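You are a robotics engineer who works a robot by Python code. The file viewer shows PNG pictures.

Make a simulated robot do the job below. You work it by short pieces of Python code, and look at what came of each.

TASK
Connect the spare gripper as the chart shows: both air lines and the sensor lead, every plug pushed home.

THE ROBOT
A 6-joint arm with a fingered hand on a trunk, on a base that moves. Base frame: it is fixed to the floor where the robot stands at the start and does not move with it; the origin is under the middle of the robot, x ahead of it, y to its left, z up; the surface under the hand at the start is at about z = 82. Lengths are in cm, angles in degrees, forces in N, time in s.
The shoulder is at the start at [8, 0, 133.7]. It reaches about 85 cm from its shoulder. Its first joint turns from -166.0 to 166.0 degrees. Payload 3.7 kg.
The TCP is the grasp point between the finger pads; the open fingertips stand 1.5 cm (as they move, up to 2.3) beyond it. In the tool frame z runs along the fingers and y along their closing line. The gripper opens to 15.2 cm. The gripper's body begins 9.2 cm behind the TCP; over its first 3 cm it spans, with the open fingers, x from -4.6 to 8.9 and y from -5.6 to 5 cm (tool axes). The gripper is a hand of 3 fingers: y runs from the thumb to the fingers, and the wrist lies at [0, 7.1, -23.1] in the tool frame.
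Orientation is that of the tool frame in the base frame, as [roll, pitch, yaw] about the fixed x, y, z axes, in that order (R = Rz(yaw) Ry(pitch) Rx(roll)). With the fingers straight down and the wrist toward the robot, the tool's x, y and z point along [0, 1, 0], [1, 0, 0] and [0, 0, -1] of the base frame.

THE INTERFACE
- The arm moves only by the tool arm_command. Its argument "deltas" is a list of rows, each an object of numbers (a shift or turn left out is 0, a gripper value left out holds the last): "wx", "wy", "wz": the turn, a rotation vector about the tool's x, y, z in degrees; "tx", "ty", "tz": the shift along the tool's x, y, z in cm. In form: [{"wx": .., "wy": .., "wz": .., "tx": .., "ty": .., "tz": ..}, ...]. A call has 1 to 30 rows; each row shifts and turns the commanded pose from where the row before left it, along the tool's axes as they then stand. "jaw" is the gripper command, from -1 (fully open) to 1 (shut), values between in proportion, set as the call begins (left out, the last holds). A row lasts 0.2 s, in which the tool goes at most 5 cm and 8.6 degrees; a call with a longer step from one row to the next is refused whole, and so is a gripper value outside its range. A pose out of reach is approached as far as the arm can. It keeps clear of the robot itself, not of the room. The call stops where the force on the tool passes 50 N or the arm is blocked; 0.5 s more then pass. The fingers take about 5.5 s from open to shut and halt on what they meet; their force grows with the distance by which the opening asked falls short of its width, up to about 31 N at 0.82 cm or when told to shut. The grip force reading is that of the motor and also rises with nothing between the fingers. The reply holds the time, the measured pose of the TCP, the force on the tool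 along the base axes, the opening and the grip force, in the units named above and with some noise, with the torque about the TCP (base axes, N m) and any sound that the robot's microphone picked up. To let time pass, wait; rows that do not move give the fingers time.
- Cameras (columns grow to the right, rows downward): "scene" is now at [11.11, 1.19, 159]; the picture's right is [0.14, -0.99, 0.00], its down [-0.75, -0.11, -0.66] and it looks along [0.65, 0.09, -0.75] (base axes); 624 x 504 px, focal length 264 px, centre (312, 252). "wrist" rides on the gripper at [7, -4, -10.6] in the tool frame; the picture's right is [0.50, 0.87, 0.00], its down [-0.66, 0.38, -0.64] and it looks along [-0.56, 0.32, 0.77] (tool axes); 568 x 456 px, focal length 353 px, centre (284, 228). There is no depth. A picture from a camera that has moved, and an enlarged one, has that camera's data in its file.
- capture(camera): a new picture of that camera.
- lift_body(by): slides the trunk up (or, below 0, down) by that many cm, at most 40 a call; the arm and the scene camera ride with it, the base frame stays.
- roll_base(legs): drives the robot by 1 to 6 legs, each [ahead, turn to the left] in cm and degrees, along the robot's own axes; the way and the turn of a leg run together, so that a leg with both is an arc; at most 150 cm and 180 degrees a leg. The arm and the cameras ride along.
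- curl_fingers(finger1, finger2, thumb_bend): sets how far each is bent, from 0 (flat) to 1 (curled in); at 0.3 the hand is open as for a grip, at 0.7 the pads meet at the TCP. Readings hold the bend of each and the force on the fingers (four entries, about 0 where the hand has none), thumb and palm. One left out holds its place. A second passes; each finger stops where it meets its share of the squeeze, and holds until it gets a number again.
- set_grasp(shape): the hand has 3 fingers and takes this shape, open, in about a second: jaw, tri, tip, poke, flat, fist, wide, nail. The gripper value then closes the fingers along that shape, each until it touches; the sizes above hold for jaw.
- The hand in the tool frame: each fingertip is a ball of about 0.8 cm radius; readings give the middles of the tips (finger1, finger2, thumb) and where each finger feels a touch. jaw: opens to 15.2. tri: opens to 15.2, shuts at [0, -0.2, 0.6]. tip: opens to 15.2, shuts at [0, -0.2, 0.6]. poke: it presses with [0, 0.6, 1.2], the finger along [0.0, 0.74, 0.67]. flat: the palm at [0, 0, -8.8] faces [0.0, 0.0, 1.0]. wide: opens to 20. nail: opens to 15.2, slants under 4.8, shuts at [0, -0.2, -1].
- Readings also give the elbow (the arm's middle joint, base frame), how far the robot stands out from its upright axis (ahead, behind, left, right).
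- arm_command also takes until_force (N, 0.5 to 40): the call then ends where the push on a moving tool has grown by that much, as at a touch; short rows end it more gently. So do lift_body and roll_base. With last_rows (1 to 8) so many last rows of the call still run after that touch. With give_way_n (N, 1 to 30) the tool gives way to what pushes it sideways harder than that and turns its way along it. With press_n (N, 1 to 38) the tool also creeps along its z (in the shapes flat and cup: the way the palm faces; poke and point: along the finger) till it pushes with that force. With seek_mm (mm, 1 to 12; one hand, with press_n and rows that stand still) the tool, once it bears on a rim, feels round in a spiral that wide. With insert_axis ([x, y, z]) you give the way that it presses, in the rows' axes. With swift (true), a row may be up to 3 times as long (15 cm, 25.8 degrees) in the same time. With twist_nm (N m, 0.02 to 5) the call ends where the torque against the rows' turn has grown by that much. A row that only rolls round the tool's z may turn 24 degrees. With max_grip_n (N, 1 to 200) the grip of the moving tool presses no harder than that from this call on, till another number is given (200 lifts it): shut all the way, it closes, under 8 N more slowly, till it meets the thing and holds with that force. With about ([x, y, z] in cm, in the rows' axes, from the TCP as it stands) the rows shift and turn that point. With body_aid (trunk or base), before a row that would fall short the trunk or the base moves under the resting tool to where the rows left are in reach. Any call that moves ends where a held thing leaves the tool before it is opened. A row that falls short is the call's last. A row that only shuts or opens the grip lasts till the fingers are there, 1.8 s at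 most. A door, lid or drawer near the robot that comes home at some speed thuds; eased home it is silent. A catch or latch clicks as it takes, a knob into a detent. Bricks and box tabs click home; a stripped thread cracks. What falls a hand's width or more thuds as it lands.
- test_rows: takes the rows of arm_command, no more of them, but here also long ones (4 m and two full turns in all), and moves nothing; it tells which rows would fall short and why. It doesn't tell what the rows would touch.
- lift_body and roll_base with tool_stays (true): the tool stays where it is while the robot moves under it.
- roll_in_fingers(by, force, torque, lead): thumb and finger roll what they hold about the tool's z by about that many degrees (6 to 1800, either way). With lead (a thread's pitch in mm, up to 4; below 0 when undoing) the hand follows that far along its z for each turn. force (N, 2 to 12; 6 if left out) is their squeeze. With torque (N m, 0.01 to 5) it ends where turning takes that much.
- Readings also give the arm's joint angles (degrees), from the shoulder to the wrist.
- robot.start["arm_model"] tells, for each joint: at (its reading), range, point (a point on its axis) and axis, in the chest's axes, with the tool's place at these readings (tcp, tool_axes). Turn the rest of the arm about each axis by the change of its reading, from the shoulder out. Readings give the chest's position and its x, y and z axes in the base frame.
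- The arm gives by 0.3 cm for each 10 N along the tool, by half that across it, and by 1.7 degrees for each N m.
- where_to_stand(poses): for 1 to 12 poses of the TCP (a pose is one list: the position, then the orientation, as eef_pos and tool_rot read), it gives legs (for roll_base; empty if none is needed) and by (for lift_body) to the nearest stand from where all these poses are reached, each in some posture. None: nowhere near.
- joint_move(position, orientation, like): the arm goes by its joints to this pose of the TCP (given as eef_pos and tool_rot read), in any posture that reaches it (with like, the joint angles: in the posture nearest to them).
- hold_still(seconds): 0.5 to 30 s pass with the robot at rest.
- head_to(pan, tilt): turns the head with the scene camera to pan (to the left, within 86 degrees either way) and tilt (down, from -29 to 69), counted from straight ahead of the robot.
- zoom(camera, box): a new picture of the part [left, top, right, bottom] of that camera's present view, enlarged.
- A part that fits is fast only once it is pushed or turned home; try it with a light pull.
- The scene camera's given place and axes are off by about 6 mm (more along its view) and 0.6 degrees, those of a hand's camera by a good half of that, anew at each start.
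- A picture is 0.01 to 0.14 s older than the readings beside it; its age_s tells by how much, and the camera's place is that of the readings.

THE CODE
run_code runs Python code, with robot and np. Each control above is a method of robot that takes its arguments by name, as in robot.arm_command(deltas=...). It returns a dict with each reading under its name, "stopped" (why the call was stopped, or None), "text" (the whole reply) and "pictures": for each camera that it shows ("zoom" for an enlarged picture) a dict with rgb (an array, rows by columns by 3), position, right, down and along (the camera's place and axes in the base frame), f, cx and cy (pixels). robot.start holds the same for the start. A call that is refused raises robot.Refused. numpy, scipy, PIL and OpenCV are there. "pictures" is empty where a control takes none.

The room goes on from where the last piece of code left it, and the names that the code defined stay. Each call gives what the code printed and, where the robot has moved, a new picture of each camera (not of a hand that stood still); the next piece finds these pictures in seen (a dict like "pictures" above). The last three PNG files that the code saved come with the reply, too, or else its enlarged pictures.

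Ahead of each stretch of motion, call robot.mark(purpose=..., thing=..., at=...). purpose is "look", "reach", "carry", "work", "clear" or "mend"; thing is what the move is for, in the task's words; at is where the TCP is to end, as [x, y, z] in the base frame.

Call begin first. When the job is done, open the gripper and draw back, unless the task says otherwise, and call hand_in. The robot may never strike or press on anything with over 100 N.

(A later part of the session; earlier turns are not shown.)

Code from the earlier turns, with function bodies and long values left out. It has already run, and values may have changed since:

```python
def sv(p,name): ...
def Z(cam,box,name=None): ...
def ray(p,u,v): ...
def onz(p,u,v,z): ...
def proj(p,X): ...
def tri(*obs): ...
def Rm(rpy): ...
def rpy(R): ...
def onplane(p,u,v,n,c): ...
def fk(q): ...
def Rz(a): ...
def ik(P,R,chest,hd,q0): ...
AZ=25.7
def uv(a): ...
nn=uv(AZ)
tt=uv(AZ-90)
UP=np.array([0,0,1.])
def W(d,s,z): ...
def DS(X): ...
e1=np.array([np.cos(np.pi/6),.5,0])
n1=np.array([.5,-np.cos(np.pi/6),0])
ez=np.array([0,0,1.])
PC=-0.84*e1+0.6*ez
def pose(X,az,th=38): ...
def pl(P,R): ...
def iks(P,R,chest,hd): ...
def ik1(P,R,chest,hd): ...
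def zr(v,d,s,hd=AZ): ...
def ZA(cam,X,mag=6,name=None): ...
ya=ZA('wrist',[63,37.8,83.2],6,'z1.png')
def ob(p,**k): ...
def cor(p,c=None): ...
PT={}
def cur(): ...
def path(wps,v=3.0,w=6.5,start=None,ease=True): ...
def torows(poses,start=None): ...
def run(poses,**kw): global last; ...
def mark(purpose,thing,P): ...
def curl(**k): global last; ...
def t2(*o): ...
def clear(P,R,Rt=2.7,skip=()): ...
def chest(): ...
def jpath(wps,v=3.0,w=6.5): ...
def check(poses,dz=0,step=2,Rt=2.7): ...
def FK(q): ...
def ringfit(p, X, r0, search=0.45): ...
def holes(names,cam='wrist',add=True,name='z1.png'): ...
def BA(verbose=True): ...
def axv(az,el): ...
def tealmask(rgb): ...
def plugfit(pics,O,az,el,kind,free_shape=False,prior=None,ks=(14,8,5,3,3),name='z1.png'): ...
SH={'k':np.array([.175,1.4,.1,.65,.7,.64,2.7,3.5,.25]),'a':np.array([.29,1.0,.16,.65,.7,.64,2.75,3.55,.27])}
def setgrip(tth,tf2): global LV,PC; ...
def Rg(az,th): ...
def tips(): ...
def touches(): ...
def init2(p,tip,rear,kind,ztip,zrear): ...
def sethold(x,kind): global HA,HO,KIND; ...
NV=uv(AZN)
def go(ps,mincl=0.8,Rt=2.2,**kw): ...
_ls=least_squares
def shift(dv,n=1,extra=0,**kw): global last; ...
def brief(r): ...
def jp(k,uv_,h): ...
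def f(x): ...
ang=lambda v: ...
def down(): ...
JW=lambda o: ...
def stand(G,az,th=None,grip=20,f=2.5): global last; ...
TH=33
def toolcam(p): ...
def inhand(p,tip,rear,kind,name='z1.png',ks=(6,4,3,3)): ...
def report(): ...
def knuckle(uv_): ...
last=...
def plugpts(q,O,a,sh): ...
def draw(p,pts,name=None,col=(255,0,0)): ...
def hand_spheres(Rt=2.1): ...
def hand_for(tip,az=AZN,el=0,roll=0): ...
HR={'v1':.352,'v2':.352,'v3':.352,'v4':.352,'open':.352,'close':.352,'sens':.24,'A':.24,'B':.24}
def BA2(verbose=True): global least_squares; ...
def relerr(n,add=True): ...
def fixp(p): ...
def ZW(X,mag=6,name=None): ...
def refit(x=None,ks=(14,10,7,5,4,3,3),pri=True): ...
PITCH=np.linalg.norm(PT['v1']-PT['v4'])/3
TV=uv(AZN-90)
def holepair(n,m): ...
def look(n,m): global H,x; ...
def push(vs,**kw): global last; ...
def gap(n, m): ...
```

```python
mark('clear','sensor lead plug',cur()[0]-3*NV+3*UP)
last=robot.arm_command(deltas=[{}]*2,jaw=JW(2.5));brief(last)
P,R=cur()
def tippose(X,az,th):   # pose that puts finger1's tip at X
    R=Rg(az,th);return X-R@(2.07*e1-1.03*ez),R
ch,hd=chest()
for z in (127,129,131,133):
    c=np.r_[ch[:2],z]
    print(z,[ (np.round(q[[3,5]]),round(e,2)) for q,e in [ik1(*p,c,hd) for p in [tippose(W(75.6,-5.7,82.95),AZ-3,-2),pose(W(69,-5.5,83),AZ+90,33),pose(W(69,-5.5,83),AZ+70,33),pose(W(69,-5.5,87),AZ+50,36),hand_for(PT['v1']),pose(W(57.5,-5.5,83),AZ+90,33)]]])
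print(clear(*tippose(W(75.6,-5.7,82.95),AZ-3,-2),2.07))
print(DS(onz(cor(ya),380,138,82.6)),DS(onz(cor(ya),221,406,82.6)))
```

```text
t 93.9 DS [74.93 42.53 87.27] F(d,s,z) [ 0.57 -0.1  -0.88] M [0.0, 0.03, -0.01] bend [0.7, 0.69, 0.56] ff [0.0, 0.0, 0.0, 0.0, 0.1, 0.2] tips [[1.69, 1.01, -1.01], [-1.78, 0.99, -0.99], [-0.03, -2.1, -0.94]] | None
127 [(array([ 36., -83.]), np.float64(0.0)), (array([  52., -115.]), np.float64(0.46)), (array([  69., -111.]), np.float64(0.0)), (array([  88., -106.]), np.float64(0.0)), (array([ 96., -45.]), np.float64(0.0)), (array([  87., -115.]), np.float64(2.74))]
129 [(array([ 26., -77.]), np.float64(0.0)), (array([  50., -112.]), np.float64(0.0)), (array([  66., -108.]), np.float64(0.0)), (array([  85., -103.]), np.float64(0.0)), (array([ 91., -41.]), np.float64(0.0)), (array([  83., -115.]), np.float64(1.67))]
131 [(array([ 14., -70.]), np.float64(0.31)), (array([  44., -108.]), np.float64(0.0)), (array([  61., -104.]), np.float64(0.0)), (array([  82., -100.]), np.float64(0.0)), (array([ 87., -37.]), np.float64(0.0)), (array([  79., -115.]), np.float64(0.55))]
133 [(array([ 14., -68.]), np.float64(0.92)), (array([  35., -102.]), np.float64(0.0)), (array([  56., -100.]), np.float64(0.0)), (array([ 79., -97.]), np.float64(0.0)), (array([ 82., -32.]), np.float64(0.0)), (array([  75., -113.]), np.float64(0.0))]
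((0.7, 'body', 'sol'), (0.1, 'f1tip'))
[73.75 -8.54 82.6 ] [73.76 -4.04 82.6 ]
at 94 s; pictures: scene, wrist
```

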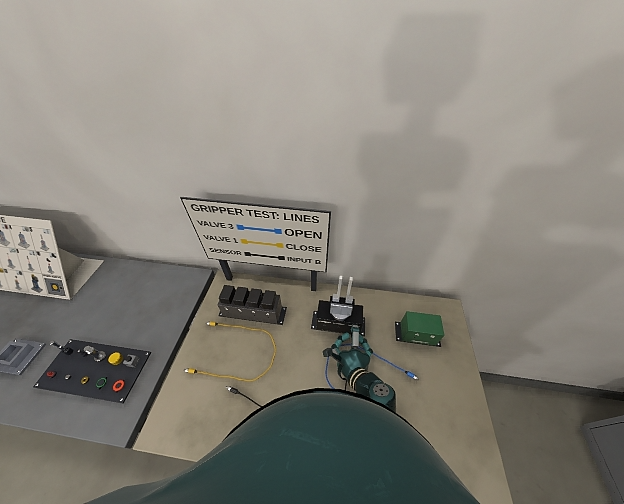

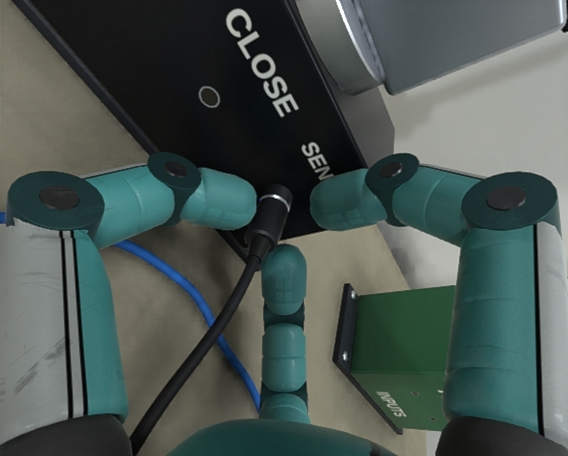

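```python
def tippose(X,az,th,r=2.8):
    R=Rg(az,th);return X-R@(r*e1-1.03*ez),R
P,R=cur()
g=tippose(W(75.5,-6.6,86.3+14),AZ,-2)
ps=jpath([(P-1.2*NV+2.4*UP,R),pose(W(67.5,34,93),AZ,58),pose(W(67.5,12,98),AZ,25),g],v=3.2,w=6.5);check(ps,Rt=2.8)
mark('reach','yellow air line plug',g[0]-17*UP)
if go(ps[:3],mincl=0.3,Rt=2.07) and go(ps[3:],Rt=2.8,jaw=JW(4.0)):
    sc=ZA('scene',W(65,35,82),2.5,'z1.png')
    last=robot.lift_body(by=-14);brief(last);print(tips())
```

```text
0 [73.  42.7 88.2] [ 37.  -7.  80.  63. -72. -22.] 0.0 ((2.1, 'f1tip', 'gblock'), (3.3, 'f2J2'))
2 [70.5 39.3 92.6] [ 31. -15. 103.  53. -75.  -3.] 0.0 ((4.2, 'f1J3', 'gbody'), (8.0, 'thJ2'))
4 [67.6 34.2 93.2] [ 18. -20. 114.  44. -76.  20.] 0.0 ((6.1, 'f1J3', 'gbody'), (9.0, 'thJ3'))
6 [66.  30.3 90.8] [  7. -18. 114.  39. -80.  38.] 0.0 ((7.4, 'f1J3', 'gbody'), (6.9, 'f2J3'))
8 [65.2 25.1 90.5] [ -8. -12. 114.  34. -87.  60.] 0.0 ((8.2, 'f1J3', 'gblock'), (6.9, 'f2J3'))
10 [65.2 19.1 92.8] [-21.  -3. 113.  30. -94.  80.] 0.0 ((7.5, 'f1J3', 'sol'), (9.5, 'thJ3'))
12 [66.4 14.  96.2] [-29.   5. 112.  28. -98.  90.] 0.0 ((7.1, 'f1J3', 'sol'), (13.0, 'thJ3'))
14 [69.   9.6 99.9] [-32.  12. 110.  28. -98.  94.] 0.0 ((8.4, 'f1tip', 'sol'), (16.6, 'f2J3'))
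16 [ 71.5   4.1 101.4] [-36.  22.  98.  29. -97.  96.] 0.0 ((8.5, 'f1tip', 'sol'), (18.1, 'f2J3'))
18 [ 72.7  -1.9 100.5] [-38.  36.  73.  33. -94.  98.] 0.0 ((6.7, 'f1tip', 'sol'), (17.5, 'f2tip'))
20 [ 72.2  -5.7 100.1] [-39.  49.  47.  39. -88.  99.] 0.0 ((6.5, 'f1tip', 'sol'), (17.3, 'thtip'))
22 [ 71.9  -6.6 100.4] [-40.  53.  38.  41. -86.  99.] 0.0 ((7.1, 'f1J3', 'sol'), (17.5, 'f1tip'))
every row is in reach
t 95.1 DS [71.55 39.29 92.91] F(d,s,z) [-0.21  1.12 -0.4 ] M [0.03, 0.04, -0.01] bend [0.7, 0.69, 0.56] ff [0.1, 0.0, 0.0, 0.0, 0.1, 0.0] tips [[1.69, 1.01, -1.01], [-1.78, 0.99, -0.99], [-0.03, -2.1, -0.94]] | None
  err [-0.19  0.02 -0.08] [-0.13 -0.09  0.23]
t 99.5 DS [72.78 -6.87 99.37] F(d,s,z) [-0.49  0.1  -0.7 ] M [0.0, 0.03, 0.01] bend [0.64, 0.64, 0.51] ff [0.1, 0.0, 0.1, 0.1, 0.0, 0.0] tips [[2.35, 1.4, -1.0], [-2.39, 1.4, -1.02], [-0.03, -2.9, -0.89]] | None
  err [ 0.11 -0.27  0.  ] [-0.    0.12  0.08]
t 101.8 DS [72.77 -6.8  85.54] F(d,s,z) [-0.01 -0.67 -0.4 ] M [0.0, 0.01, 0.02] bend [0.64, 0.64, 0.51] ff [0.1, 0.0, 0.1, 0.0, 0.1, 0.1] tips [[2.35, 1.4, -1.0], [-2.39, 1.4, -1.02], [-0.03, -2.9, -0.89]] | None
[[75.53 -6.77 86.45]
 [71.44 -4.38 86.6 ]
 [71.31 -9.29 86.49]]
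at 102 s; pictures: scene, wrist, z1.png
```

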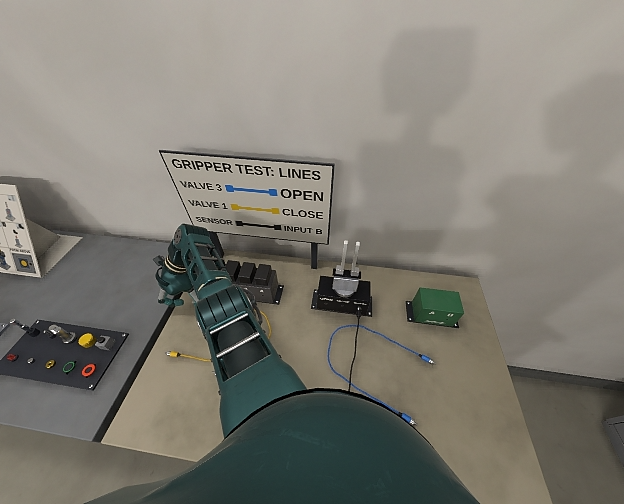

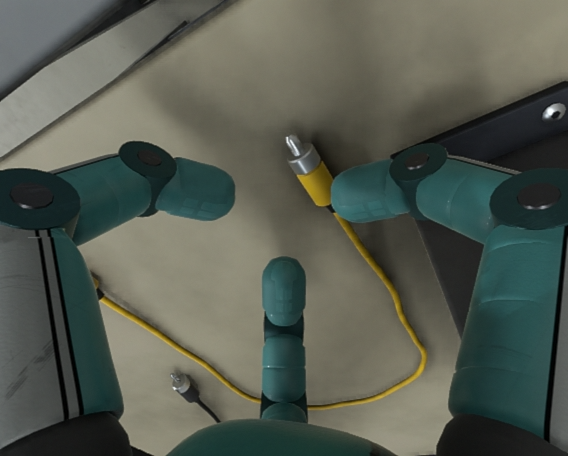

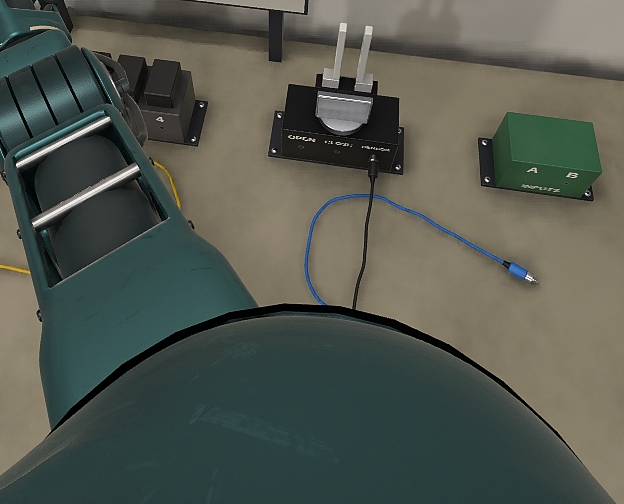

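```python
w=fixp(seen['wrist'])
O,az,el=init2(w,(292,139),(334,213),'a',82.62,82.62);print(DS(O),az-AZ)
yp=ZW(O-1.2*axv(az,0),5,'z2.png')
d0,s0_=DS(O)[:2]
ps=path([tippose(W(d0+1.85,s0_+1.5,84.5),AZ,-2),tippose(W(d0+1.85,s0_+1.8,83.0),AZ,-2)],v=.6);check(ps,Rt=2.8)
mark('reach','yellow air line plug',ps[-1][0])
if go(ps,Rt=2.8,until_force=4):
    print(tips())
    if tips()[0,2]<83.25:
        mark('work','yellow air line plug, drawn clear of the valves',cur()[0]-4.8*nn)
        shift(-4.8*nn,n=8,until_force=8);print(tips())
```

```text
len 4.43435270618791
[73.74 -7.07 82.62] 88.91476769528586
0 [72.  -6.6 86.4] [-40.  53.  37.  41. -86.  99.] 0.0 ((2.0, 'body', 'sol'), (3.4, 'f1tip'))
2 [72.  -5.9 85.5] [-39.  52.  38.  41. -85.  98.] 0.0 ((1.4, 'f1J2', 'valve'), (2.5, 'f1tip'))
4 [72.  -5.5 84.4] [-39.  52.  36.  41. -84.  96.] 0.0 ((0.9, 'f1mid', 'valve'), (1.5, 'f1tip'))
5 [72.  -5.4 83.9] [-39.  52.  35.  41. -83.  96.] 0.0 ((0.7, 'f1mid', 'valve'), (0.9, 'f1tip'))
6 [72.  -5.3 83.5] [-39.  52.  34.  41. -83.  95.] 0.0 ((0.7, 'f1mid', 'valve'), (0.5, 'f1tip'))
7 [72.  -5.3 83.2] [-39.  52.  33.  41. -82.  94.] 0.0 ((0.6, 'f1mid', 'valve'), (0.3, 'f1tip'))
8 [72.  -5.3 83.1] [-39.  52.  33.  41. -82.  94.] 0.0 ((0.6, 'f1mid', 'valve'), (0.2, 'f1tip'))
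every row is in reach
NOT RUN every row is in reach (0.6, 'f1mid', 'valve')
at 102 s; pictures: scene, wrist, z2.png
```

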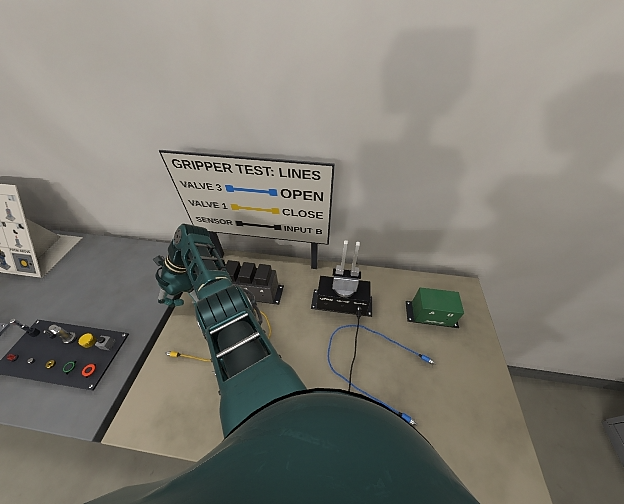

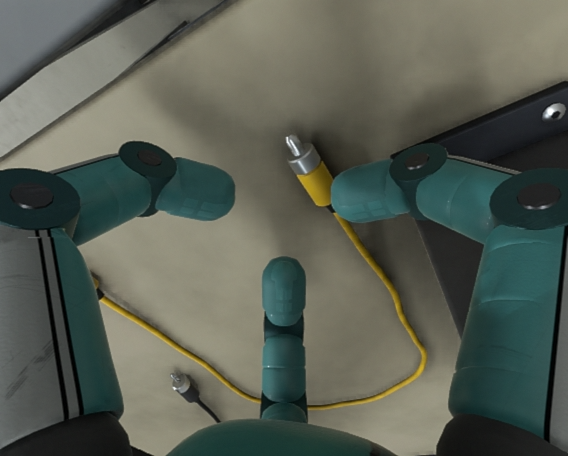

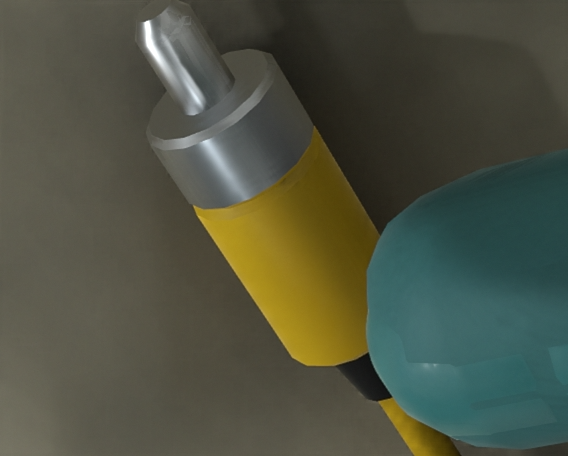

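```python
print(DS(w['raw']-w['position']))
ps=path([tippose(W(d0+1.85,s0_+1.2,84.5),AZ,-2),tippose(W(d0+1.85,s0_+1.45,83.0),AZ,-2)],v=.6)
mark('reach','yellow air line plug',ps[-1][0])
if go(ps,Rt=2.8,until_force=4):
    print(tips())
    if tips()[0,2]<83.25:
        mark('work','yellow air line plug, drawn clear of the valves',cur()[0]-4.8*nn)
        shift(-4.8*nn,n=8,until_force=8);print(tips())
```

```text
[0.01 0.05 0.1 ]
t 103.9 DS [72.59 -5.76 82.02] F(d,s,z) [0.54 0.26 0.2 ] M [0.02, -0.04, 0.0] bend [0.64, 0.64, 0.51] ff [0.0, 0.0, 0.0, 0.1, 0.0, 0.0] tips [[2.35, 1.4, -1.0], [-2.39, 1.4, -1.02], [-0.03, -2.9, -0.89]] | None
  err [-0.16 -0.14 -0.05] [-0.03 -0.1  -0.21]
[[75.36 -5.71 82.93]
 [71.25 -3.36 83.09]
 [71.15 -8.26 82.96]]
t 106.3 DS [67.83 -5.47 82.02] F(d,s,z) [-0.1  -0.71  0.1 ] M [-0.01, 0.01, -0.01] bend [0.64, 0.64, 0.51] ff [0.2, 0.0, 0.0, 0.1, 0.1, 0.1] tips [[2.35, 1.4, -1.0], [-2.39, 1.4, -1.02], [-0.03, -2.9, -0.89]] | None
[[70.6  -5.43 82.93]
 [66.49 -3.07 83.09]
 [66.4  -7.98 82.96]]
at 106 s; pictures: scene, wrist
```

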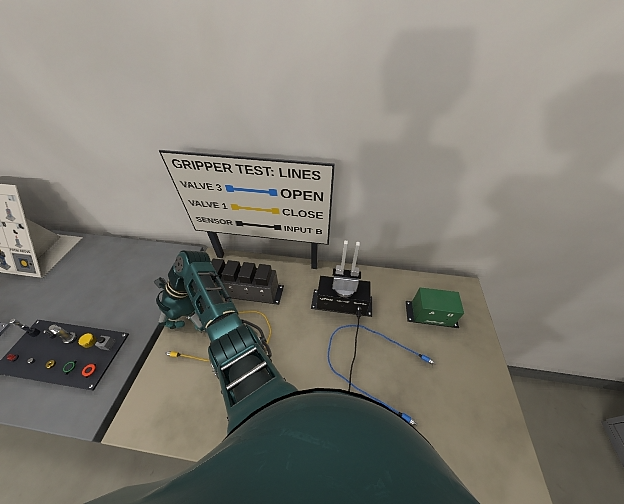

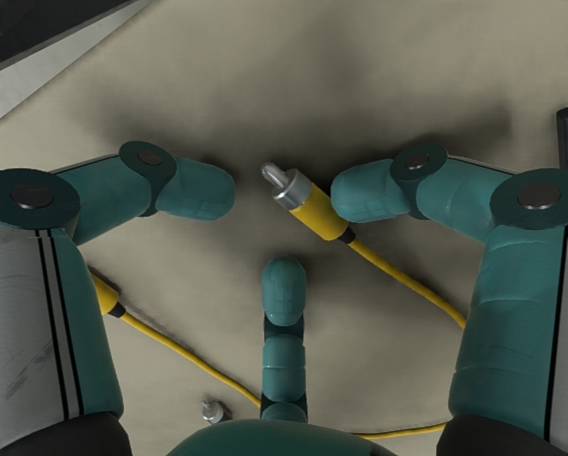

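```python
w=fixp(seen['wrist'])
O,az,el=init2(w,(267,169),(351,238),'a',82.62,82.62);print(DS(O),az-AZ)
print([DS(onz(cor(w),u,v,82.2)) for u,v in [(400,277),(440,301),(463,325)]])
G=O-1.8*axv(az,0)
ch,hd=chest()
print(clear(*pose(G+UP*.45,az,33),2.07))
for adv in (0,4,8):
  for z in (129,132,135,138,141):
    c=np.r_[ch[:2],z]+adv*nn
    print(adv,z,[ (np.round(q[[3,5]]).tolist(),round(float(e),2)) for q,e in [ik1(*p,c,hd) for p in [pose(G+UP*.45,az,33),pose(G+UP*2,az,33),pose(G+UP*.45+4*tt,az-10,33),pose(G+UP*.45-2*nn,az-20,33)]]])
```

```text
len 4.3560963354446445
[68.77 -6.78 82.62] 106.18643100733827
[array([70.58,  0.02, 82.2 ]), array([71.69,  2.55, 82.2 ]), array([72.21,  5.04, 82.2 ])]
((0.3, 'f2J2', 'valve'), (-0.2, 'f2J3'))
0 129 [([26.0, -108.0], 0.0), ([34.0, -114.0], 0.0), ([45.0, -115.0], 1.52), ([61.0, -115.0], 0.0)]
0 132 [([14.0, -98.0], 0.63), ([14.0, -100.0], 0.18), ([48.0, -113.0], 0.0), ([53.0, -109.0], 0.0)]
0 135 [([14.0, -93.0], 1.59), ([14.0, -96.0], 1.09), ([36.0, -105.0], 0.0), ([44.0, -102.0], 0.0)]
0 138 [([14.0, -89.0], 2.66), ([14.0, -91.0], 2.09), ([14.0, -90.0], 0.31), ([27.0, -91.0], 0.0)]
0 141 [([14.0, -84.0], 3.83), ([14.0, -86.0], 3.21), ([14.0, -85.0], 1.52), ([14.0, -80.0], 0.97)]
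4 129 [([41.0, -115.0], 1.11), ([35.0, -115.0], 1.92), ([63.0, -115.0], 3.35), ([72.0, -115.0], 0.84)]
4 132 [([42.0, -112.0], 0.0), ([45.0, -115.0], 0.25), ([59.0, -115.0], 1.27), ([66.0, -112.0], 0.0)]
4 135 [([25.0, -101.0], 0.0), ([35.0, -108.0], 0.0), ([55.0, -112.0], 0.0), ([59.0, -106.0], 0.0)]
4 138 [([14.0, -91.0], 0.88), ([14.0, -93.0], 0.31), ([45.0, -105.0], 0.0), ([49.0, -99.0], 0.0)]
4 141 [([14.0, -86.0], 2.07), ([14.0, -88.0], 1.44), ([27.0, -93.0], 0.0), ([35.0, -90.0], 0.0)]
8 129 [([47.0, -115.0], 2.96), ([35.0, -115.0], 3.86), ([81.0, -115.0], 4.06), ([82.0, -115.0], 1.22)]
8 132 [([53.0, -115.0], 0.91), ([51.0, -115.0], 1.99), ([73.0, -115.0], 2.23), ([76.0, -114.0], 0.0)]
8 135 [([49.0, -111.0], 0.0), ([54.0, -115.0], 0.0), ([67.0, -115.0], 0.2), ([70.0, -108.0], 0.0)]
8 138 [([36.0, -102.0], 0.0), ([44.0, -107.0], 0.0), ([60.0, -109.0], 0.0), ([62.0, -102.0], 0.0)]
8 141 [([14.0, -87.0], 0.42), ([25.0, -95.0], 0.0), ([49.0, -102.0], 0.0), ([52.0, -95.0], 0.0)]
at 106 s; pictures: none, as the robot has not moved
```

```python
mark('work','yellow air line plug, drawn clear of the valves',cur()[0]-1.6*nn+1.2*tt)
push([0.5*tt+0.25*nn,0.6*tt+0.1*nn,0.2*tt-0.3*nn,-0.55*nn,-0.55*nn,-0.45*nn],until_force=8);print(tips())
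yp=fixp(Z('wrist',[225,135,387,265],'z1.png'))
```

```text
t 108.0 DS [66.4  -4.32 82.05] F(d,s,z) [-0.57  0.72 -0.1 ] M [-0.03, 0.04, 0.02] bend [0.64, 0.64, 0.51] ff [0.1, 0.1, 0.0, 0.0, 0.0, 0.0] tips [[2.35, 1.4, -1.0], [-2.39, 1.4, -1.02], [-0.03, -2.9, -0.89]] | None
  moved [-1.43  1.15  0.03]
[[69.17 -4.27 82.96]
 [65.06 -1.92 83.12]
 [64.97 -6.82 82.99]]
at 108 s; pictures: scene, wrist, z1.png
```

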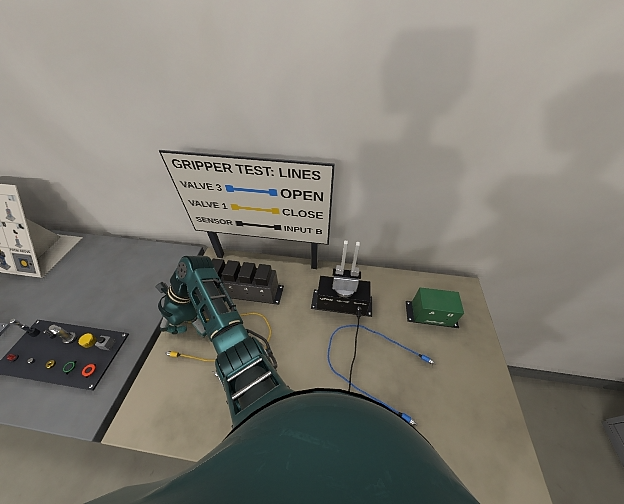

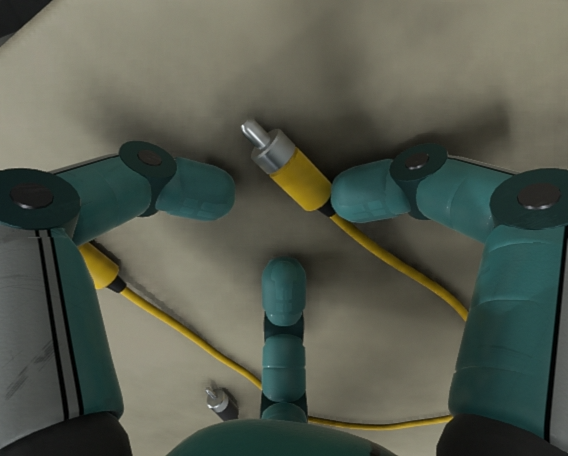

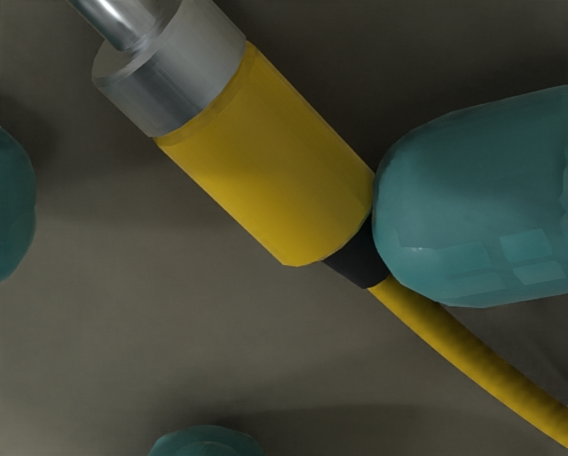

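```python
w=fixp(seen['wrist'])
O,az,el=init2(w,(247,125),(332,213),'a',82.62,82.62);print(DS(O),az-AZ)
G=O-1.8*axv(az,0)
P,R=cur()
ps=path([(P+1.6*UP+.2*nn,R),pose(G+UP*3.6-1.0*nn,AZ+35,14),pose(G+UP*3.0,az-25,29),pose(G+UP*1.9,az,33)],v=1.5,w=7);check(ps,Rt=2.1)
mark('reach','yellow air line plug',ps[-1][0]-1.5*UP)
if go(ps[:2],Rt=2.8) and go(ps[2:],Rt=2.1,jaw=JW(2.5)):
    print(tips());yp=fixp(Z('wrist',[195,130,357,260],'z1.png'))
```

```text
len 4.404899713657318
[67.52 -7.2  82.62] 100.68799531891923
0 [65.7 -4.3 83.8] [-42.  36.  66.  40. -93. 108.] 0.0 ((3.0, 'f1J2', 'valve'), (0.9, 'f1tip'))
2 [66.2 -4.7 85.6] [-43.  38.  68.  39. -97. 103.] 0.0 ((3.3, 'f1J2', 'valve'), (2.8, 'thtip'))
4 [66.5 -5.1 86. ] [ -44.   38.   69.   38. -102.   91.] 0.0 ((4.7, 'f1J2', 'valve'), (3.1, 'f2tip'))
6 [66.8 -5.4 86.2] [ -45.   37.   70.   36. -106.   78.] 0.0 ((6.2, 'f1J2', 'valve'), (3.3, 'f2tip'))
8 [67.2 -5.4 86.2] [ -44.   37.   70.   37. -110.   64.] 0.0 ((6.9, 'f2J2', 'valve'), (3.2, 'f2tip'))
10 [67.6 -5.4 86. ] [ -42.   37.   70.   36. -113.   49.] 0.0 ((5.3, 'f2J2', 'valve'), (2.9, 'f2J3'))
12 [67.8 -5.4 85.7] [ -41.   37.   68.   35. -115.   33.] 0.16 ((4.0, 'f2J2', 'valve'), (2.6, 'f2J3'))
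13 [67.9 -5.4 85.6] [ -40.   38.   65.   34. -115.   25.] 0.62 ((3.4, 'f2J2', 'valve'), (2.4, 'thJ3'))
14 [67.9 -5.4 85.3] [ -40.   40.   60.   32. -115.   16.] 0.98 ((2.9, 'f2J2', 'valve'), (2.1, 'thJ3'))
15 [67.9 -5.4 85. ] [ -39.   43.   52.   30. -115.    6.] 1.1 ((2.5, 'f2J2', 'valve'), (1.8, 'thJ3'))
16 [67.9 -5.4 84.7] [ -39.   46.   45.   28. -115.   -1.] 0.92 ((2.1, 'f2J2', 'valve'), (1.5, 'f2J3'))
17 [67.9 -5.4 84.6] [ -39.   47.   43.   26. -115.   -5.] 0.76 ((2.0, 'f2J2', 'valve'), (1.4, 'thJ3'))
18 [67.9 -5.4 84.5] [ -39.   48.   42.   26. -115.   -7.] 0.66 ((1.9, 'f2J2', 'valve'), (1.3, 'thJ3'))
would fall short: row 14, 15, 16 (row 14: joint 5 at its end (1 is at the shoulder); short by 0.1 cm and 6.0 degrees; the last pose is in reach with the trunk moved by 5.0 cm; with body_aid the robot looks for a place from which the rows are in reach)
t 108.8 DS [66.81 -4.4  84.14] F(d,s,z) [-0.44  0.68 -0.1 ] M [-0.01, -0.01, -0.02] bend [0.64, 0.64, 0.51] ff [0.1, 0.0, 0.0, 0.1, 0.0, 0.0] tips [[2.35, 1.4, -1.0], [-2.39, 1.4, -1.02], [-0.03, -2.9, -0.89]] | None
  err [0.01 0.03 0.01] [-0.14 -0.06  0.07]
NOT RUN would fall short: row 12, 13, 14 (row 12: joint 5 at its end (1 is at the shoulder); short by 0.1 cm and 6.0 degrees; the last pose is in reach with the trunk moved by 5.0 cm; with body_aid the robot looks for a place from which the rows are in reach) (1.9, 'f2J2', 'valve')
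at 109 s; pictures: scene, wrist
```

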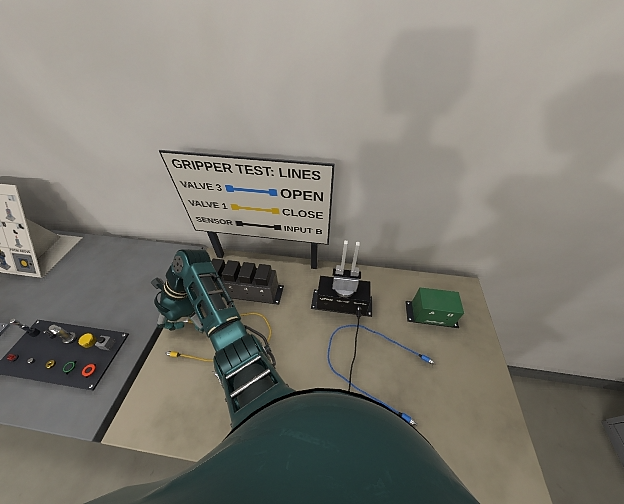

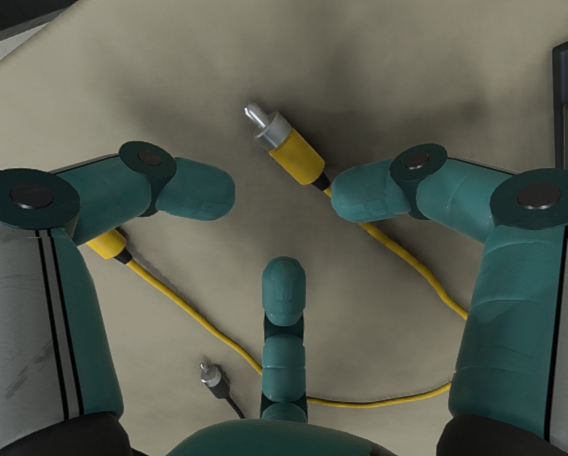

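```python
w=fixp(seen['wrist'])
O,az,el=init2(w,(251,108),(326,189),'a',82.62,82.62);print(DS(O),az-AZ)
G=O-1.8*axv(az,0);ch,hd=chest()
for dz in (2,2.5,3,3.5):
    print(dz,[ (np.round(q[[3,5]]).tolist(),round(float(e),2)) for q,e in [ik1(*p,ch+dz*UP,hd) for p in [pose(G+UP*.3,az,33),pose(G+UP*1.8,az,33),pose(G+UP*3.0,az-25,31)]]])
last=robot.lift_body(by=2.6);brief(last)
ps=path([pose(G+UP*4.3-0.8*nn,AZ+35,17),pose(G+UP*2.9,az-27,32),pose(G+UP*1.8,az,33)],v=1.5,w=7);check(ps,Rt=2.1)
if go(ps,Rt=2.1,jaw=JW(2.5)):
    print(tips());yp=fixp(Z('wrist',[195,130,357,260],'z1.png'))
```

```text
len 4.498251616049151
[67.6  -7.07 82.62] 102.43939923040851
2 [([32.0, -108.0], 0.0), ([39.0, -112.0], 0.0), ([64.0, -113.0], 0.0)]
2.5 [([29.0, -106.0], 0.0), ([37.0, -111.0], 0.0), ([63.0, -112.0], 0.0)]
3 [([25.0, -103.0], 0.0), ([35.0, -109.0], 0.0), ([62.0, -111.0], 0.0)]
3.5 [([20.0, -100.0], 0.0), ([32.0, -108.0], 0.0), ([60.0, -110.0], 0.0)]
t 109.8 DS [66.82 -4.42 86.57] F(d,s,z) [ 0.22 -0.23  0.7 ] M [0.01, 0.0, 0.01] bend [0.64, 0.64, 0.51] ff [0.0, 0.0, 0.0, 0.0, 0.0, 0.0] tips [[2.35, 1.4, -1.0], [-2.39, 1.4, -1.02], [-0.03, -2.9, -0.89]] | None
0 [66.1 -4.5 87.6] [-43.  37.  67.  39. -95. 105.] 0.0 ((3.0, 'f1J2', 'valve'), (4.7, 'f2tip'))
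2 [66.6 -5.  87.4] [-44.  37.  69.  37. -98.  93.] 0.0 ((4.3, 'f1J2', 'valve'), (4.5, 'thtip'))
4 [67.  -5.3 87.1] [ -45.   35.   70.   35. -101.   80.] 0.0 ((5.7, 'f1J2', 'valve'), (4.2, 'thtip'))
6 [67.3 -5.3 86.8] [ -44.   34.   71.   36. -104.   66.] 0.0 ((6.7, 'f1J2', 'valve'), (3.8, 'f2tip'))
8 [67.7 -5.3 86.3] [ -42.   34.   70.   36. -107.   50.] 0.0 ((5.8, 'f2J2', 'valve'), (3.2, 'f2J3'))
10 [67.9 -5.3 85.9] [ -40.   34.   67.   36. -109.   34.] 0.0 ((4.3, 'f2J2', 'valve'), (2.6, 'f2J3'))
12 [68.  -5.3 85.4] [ -39.   36.   62.   33. -111.   18.] 0.0 ((3.2, 'f2J2', 'valve'), (2.1, 'thJ3'))
14 [68.  -5.3 84.8] [ -39.   42.   50.   29. -113.    1.] 0.0 ((2.2, 'f2J2', 'valve'), (1.5, 'thJ3'))
16 [68.  -5.3 84.5] [ -39.   47.   38.   25. -111.   -9.] 0.0 ((1.8, 'f2J2', 'valve'), (1.2, 'f2J3'))
17 [68.  -5.3 84.4] [ -39.   48.   36.   24. -110.  -11.] 0.0 ((1.7, 'f2J2', 'valve'), (1.2, 'thJ3'))
every row is in reach
t 113.7 DS [67.7  -6.42 84.16] F(d,s,z) [ 0.26 -0.54  0.1 ] M [0.0, -0.01, 0.06] bend [0.7, 0.7, 0.55] ff [0.0, 0.1, 0.1, 0.0, 0.0, 0.1] tips [[1.79, 1.02, -0.98], [-1.79, 1.09, -1.02], [0.0, -2.1, -1.02]] | None
  err [-0.02  0.11  0.16] [-0.12 -0.11 -0.14]
[[67.43 -7.59 86.1 ]
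 [69.79 -5.44 84.47]
 [66.23 -4.63 84.45]]
at 114 s; pictures: scene, wrist, z1.png
```

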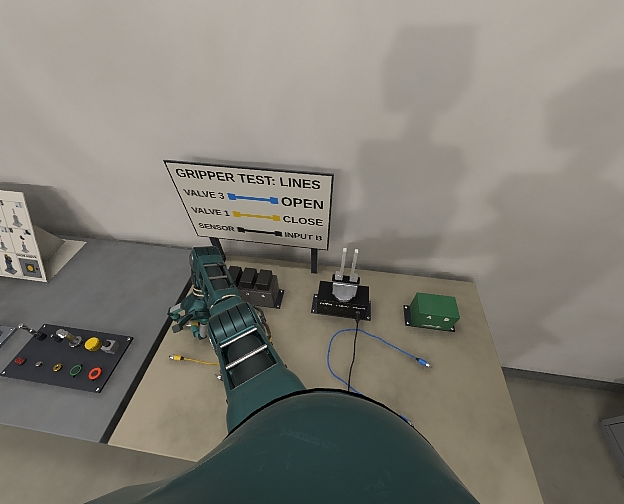

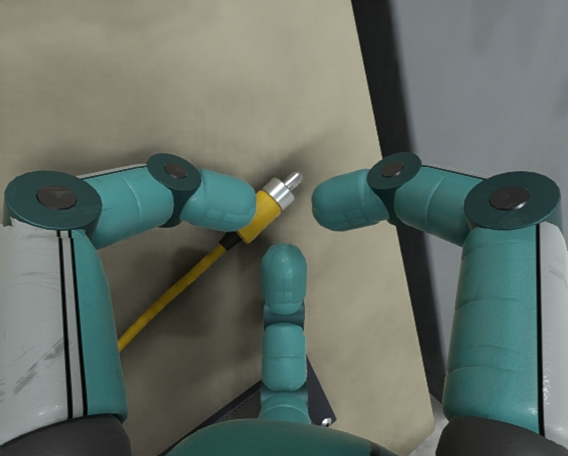

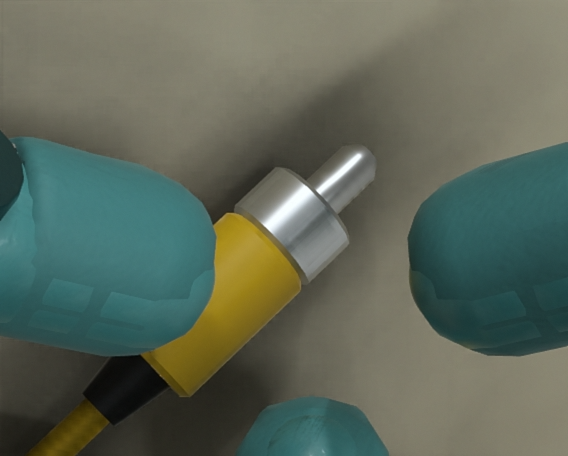

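```python
SH['a']=np.array([.29,1.0,.17,.65,.7,.64,2.75,3.53,.27])
O,az,el=init2(yp,(368,153),(97,411),'a',82.62,82.62);print(DS(O),az-AZ)
draw(yp,plugpts(cor(yp),O,axv(az,0),SH['a'])[0],'z2.png')
G=O-1.75*axv(az,0)
stand(G,az)
yq=fixp(Z('wrist',[205,140,367,270],'z1.png'))
```

```text
len 4.529566504312891
[67.6  -7.29 82.62] 104.36117196294124
t 116.1 DS [67.67 -6.89 82.67] F(d,s,z) [ 0.05 -0.28  2.19] M [-0.11, -0.06, 0.07] bend [0.7, 0.7, 0.56] ff [0.0, 1.3, 0.0, 0.0, 1.9, 0.0] tips [[1.79, 1.02, -0.98], [-1.79, 1.09, -1.02], [-0.05, -1.97, -0.96]] | None
  extra {'touch': [None, [-4.09, 1.91, -0.79], [-0.43, -4.36, -0.82]]}
[[67.36 -8.03 84.62]
 [69.8  -5.99 82.98]
 [66.39 -5.12 82.9 ]] [None, array([71.9 , -5.29, 81.92]), array([64.87, -3.5 , 81.95])]
at 116 s; pictures: scene, wrist, z2.png, z1.png
```

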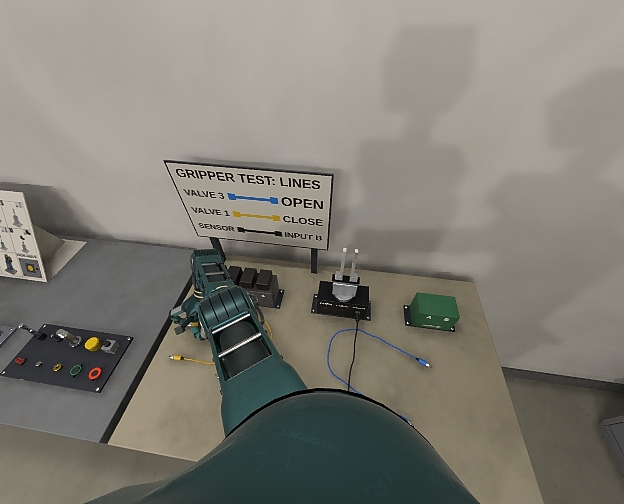

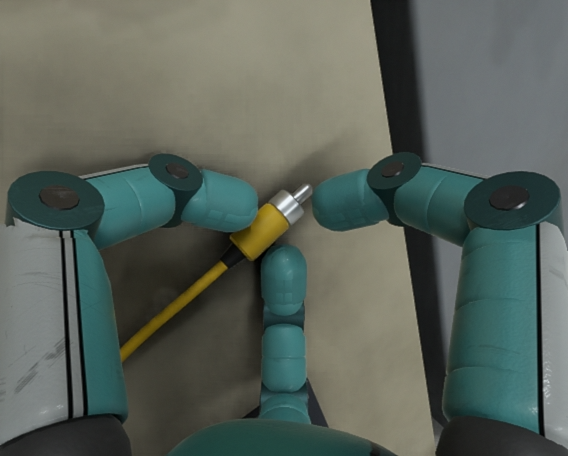

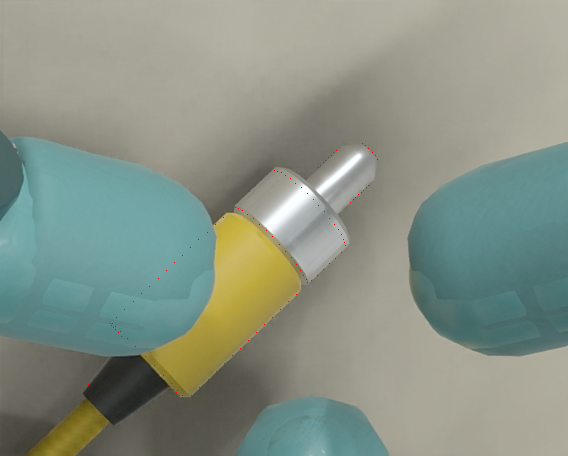

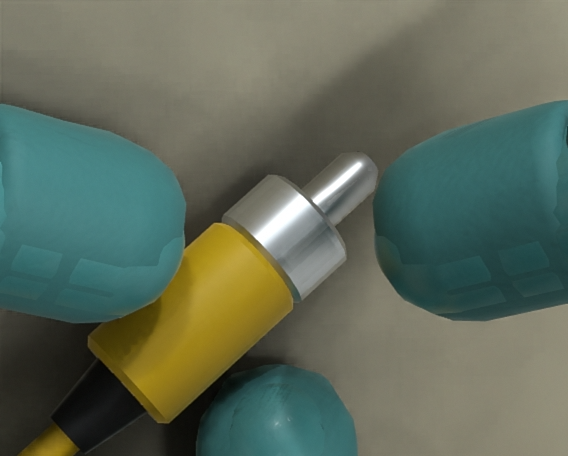

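```python
q=toolcam(yq);Fw=cur()[1].T@uv(az);Uw=cur()[1].T@UP
def ahead(q,tip,rear,Lp):
    A=onplane(q,*tip,Uw,PC@Uw-.45);B=onplane(q,*rear,Uw,PC@Uw-.45);return (A-PC)@Fw-Lp,((A+B)/2-PC)@n1,np.linalg.norm(A-B)
a0=ahead(q,(423,110),(94,406),1.4);a1=ahead(q,(368,160),(66,435),1.0);print(a0,a1)
push([0.12*UP-(a0[0]-a1[0])*uv(az)*.5,-(a0[0]-a1[0])*uv(az)*.5,-0.12*UP])
yq=fixp(Z('wrist',[205,140,367,270],'z1.png'))
def close():
    global last
    last=robot.arm_command(deltas=[{}]*2,jaw=JW(1.25),press_n=3,insert_axis=down());brief(last);print(last['width'],last['gripper_force'],tips(),touches())
close()
mark('carry','yellow air line plug to valve 1',PT['v1']-5*NV)
P,R=cur();X=P+R@PC
ps=path([pose(X+UP*1.1,az-1,TH),pose(X+UP*3.3+tt*.3,az-30,TH+6)],v=.8,w=5,ease=False);check(ps,Rt=1.6)
go(ps,Rt=1.6);print(last['width'],last['gripper_force'],tips(),touches())
bc=Z('wrist',[205,140,367,270],'z2.png')
```

```text
(np.float64(2.171844990667685), np.float64(0.10862011688490737), np.float64(4.920108102781739)) (np.float64(1.7062809516137722), np.float64(0.09340463336998653), np.float64(4.475652198849216))
t 117.1 DS [67.93 -6.55 82.73] F(d,s,z) [-1.45 -1.36  5.  ] M [-0.11, -0.09, -0.03] bend [0.7, 0.69, 0.55] ff [0.1, 2.4, 0.0, 0.0, 2.5, 0.1] tips [[1.79, 1.02, -0.98], [-1.79, 1.09, -1.02], [0.0, -2.15, -1.0]] | None
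  extra {'touch': [None, [-4.11, 1.88, -0.76], [-0.42, -4.52, -0.88]]}
  moved [0.26 0.34 0.06]
t 119.0 DS [67.89 -6.44 82.65] F(d,s,z) [-0.26  0.68  2.71] M [0.03, -0.09, -0.02] bend [0.74, 0.73, 0.58] ff [1.9, 8.4, 0.1, 0.0, 4.7, 0.1] tips [[1.06, 0.59, -1.18], [-1.24, 0.72, -1.11], [-0.04, -1.47, -1.1]] | None
  extra {'touch': [[0.53, 0.17, -0.54], [-1.07, 0.0, -0.53], [-0.37, -0.98, -0.72]]}
1.42 6.4 [[67.77 -6.78 84.3 ]
 [69.39 -5.58 83.19]
 [66.98 -4.92 83.14]] [array([67.73, -6.56, 83.4 ]), array([68.67, -5.54, 82.59]), array([67.51, -5.23, 82.8 ])]
0 [68.2 -5.2 83.8] [ -39.   50.   30.   23. -107.  -14.] 0.0 ((1.9, 'f2J2', 'valve'), (0.7, 'f2J3'))
2 [68.2 -5.2 85.3] [ -38.   44.   46.   27. -114.   -4.] 0.0 ((2.2, 'f2J2', 'valve'), (2.2, 'thJ3'))
4 [68.2 -5.1 86. ] [ -38.   38.   59.   33. -114.    7.] 0.0 ((2.7, 'f2J2', 'valve'), (2.9, 'thJ3'))
6 [68.2 -5.  86.3] [ -37.   33.   68.   37. -111.   17.] 0.0 ((3.4, 'f2J2', 'valve'), (3.1, 'f2J3'))
7 [68.2 -4.9 86.4] [ -37.   30.   72.   38. -109.   22.] 0.0 ((3.8, 'f2J2', 'valve'), (3.1, 'f2J3'))
every row is in reach
t 121.0 DS [68.34 -6.18 86.06] F(d,s,z) [ 0.68  0.44 -0.1 ] M [0.03, -0.01, 0.0] bend [0.74, 0.72, 0.58] ff [0.0, 2.8, 0.0, 0.0, 2.7, 0.1] tips [[1.14, 0.63, -1.13], [-1.3, 0.79, -1.04], [0.06, -1.45, -0.99]] | None
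  extra {'touch': [None, [-0.97, 0.14, -0.51], [-0.49, -1.05, -0.57]]}
  err [-0.2  -0.02 -0.01] [-0.29  0.24  0.17]
1.34 3.3 [[68.41 -6.49 87.76]
 [69.3  -4.65 86.41]
 [66.8  -5.42 86.42]] [None, array([68.68, -5.14, 85.97]), array([67.41, -5.3 , 85.91])]
at 121 s; pictures: scene, wrist, z1.png, z2.png
```

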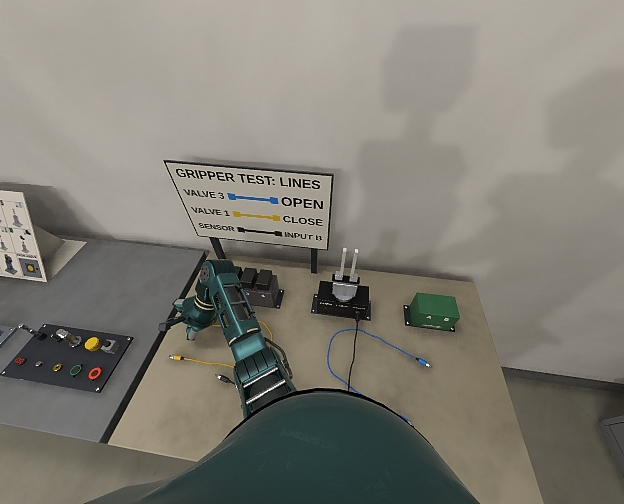

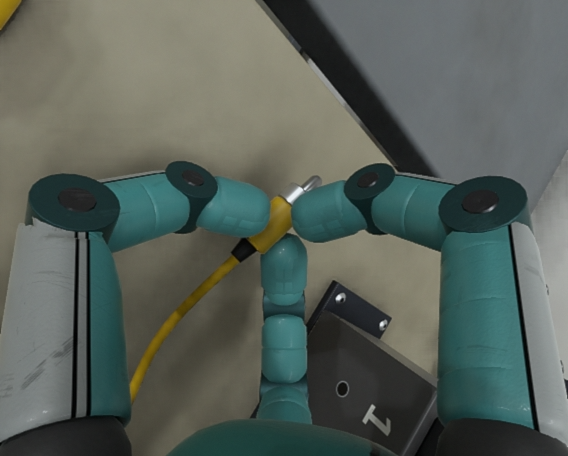

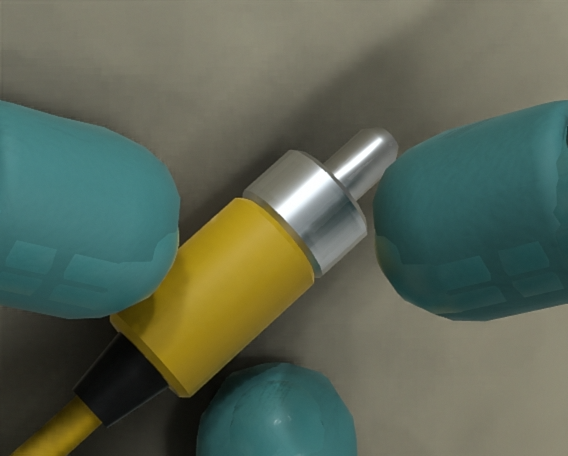

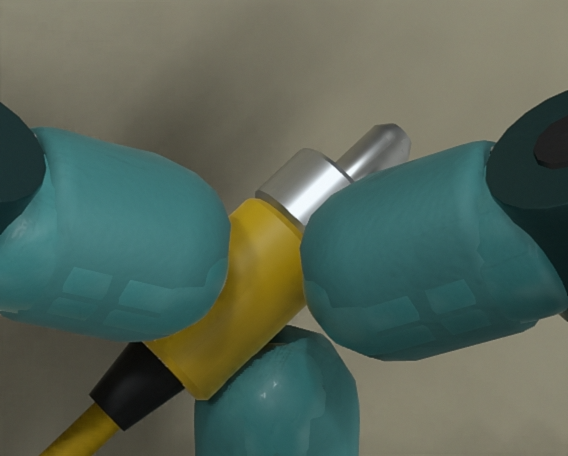

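```python
def swing():
    global last,bc
    last=robot.arm_command(deltas=[{}]*3,jaw=1.0,max_grip_n=20);brief(last)
    if min(last['finger forces'][1],last['finger forces'][4])<6: print('weak');return
    curl(finger1=0.8)
    bc=Z('wrist',[205,150,355,270],'z1.png')
    last=robot.arm_command(deltas=[{}]*3,jaw=1.0);brief(last);print(last['width'],last['gripper_force'])
    bc=fixp(Z('wrist',[205,150,355,270],'z2.png'))
swing()
```

```text
t 122.1 DS [68.49 -6.27 85.91] F(d,s,z) [-0.04  0.05 -0.09] M [-0.02, 0.02, -0.02] bend [0.74, 0.72, 0.59] ff [8.9, 10.8, 0.0, 0.0, 11.1, 0.1] tips [[1.04, 0.63, -1.18], [-1.13, 0.69, -1.01], [0.06, -1.45, -0.99]] | None
  extra {'touch': [[0.38, 0.22, -0.57], [-1.06, 0.0, -0.33], [-0.55, -1.02, -0.4]]}
t 123.0 DS [68.51 -6.28 85.91] F(d,s,z) [-0.17 -0.02 -0.44] M [-0.01, 0.03, -0.01] bend [0.74, 0.72, 0.59] ff [8.8, 11.3, 0.0, 0.0, 12.5, 0.0] tips [[0.8, 0.53, -0.78], [-1.23, 0.67, -0.89], [0.06, -1.45, -0.99]] | None
  extra {'touch': [[0.38, 0.12, 0.02], [-1.01, 0.01, -0.43], [-0.46, -0.97, -0.47]]}
t 123.7 DS [68.5  -6.28 85.91] F(d,s,z) [ 0.14  0.2  -0.1 ] M [-0.02, -0.04, -0.03] bend [0.74, 0.72, 0.59] ff [11.8, 12.3, 0.0, 0.1, 12.8, 0.1] tips [[0.66, 0.39, -0.81], [-1.31, 0.66, -0.92], [-0.06, -1.57, -0.89]] | None
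  extra {'touch': [[0.16, 0.01, -0.13], [-1.06, 0.03, -0.12], [-0.45, -1.02, -0.32]]}
0.7 13.5
at 124 s; pictures: scene, wrist, z1.png, z2.png
```

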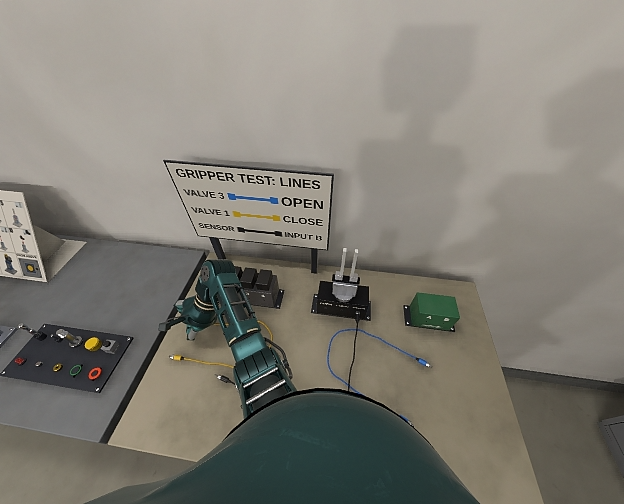

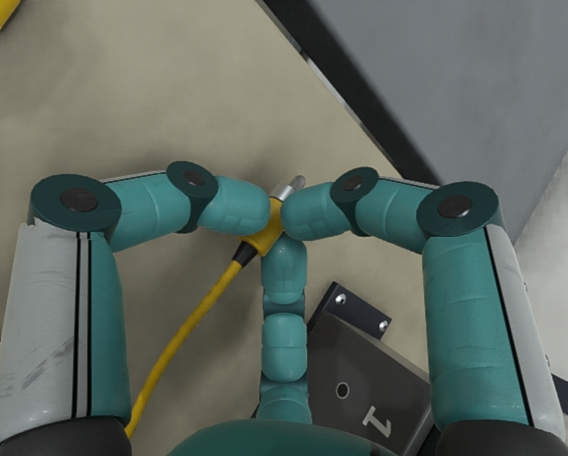

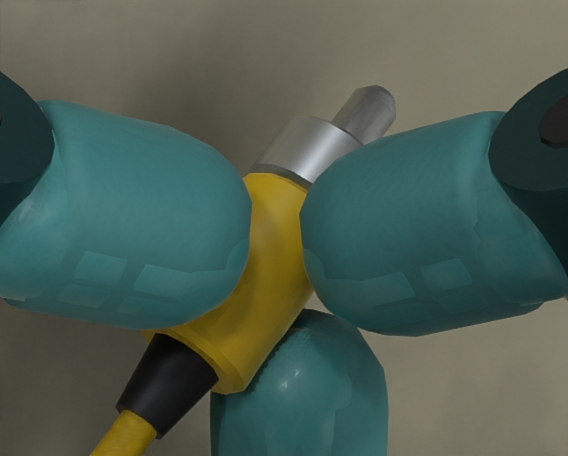

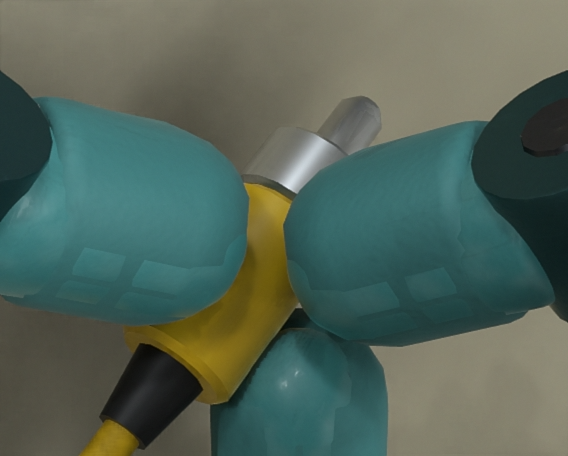

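```python
x=inhand(bc,(366,106),(120,434),'a',name='z0.png',ks=(7,5,4,3))
curl(finger1=0.8)
bc=fixp(Z('wrist',[205,150,355,270],'z1.png'))
```

```text
len 4.58 theta 52.1
plug [68.71 -7.05 85.3 ] az-AZ 74.9 el -12.5 n 59 rms 1.16 
in hand [0.21 0.12 0.97] [0.54 0.31 0.78]
theta 51.2 yaw 0.2 lat -0.06 face ahead of pinch 2.13
t 124.6 DS [68.51 -6.27 85.91] F(d,s,z) [-0.07 -0.08 -0.05] M [-0.01, -0.02, -0.01] bend [0.74, 0.72, 0.59] ff [8.7, 11.3, 0.0, 0.1, 12.9, 0.0] tips [[0.57, 0.29, -0.46], [-1.31, 0.66, -0.92], [-0.06, -1.57, -0.89]] | None
  extra {'touch': [[0.09, 0.08, 0.17], [-1.1, 0.06, -0.27], [-0.55, -1.02, -0.26]]}
at 125 s; pictures: scene, wrist, z0.png, z1.png
```

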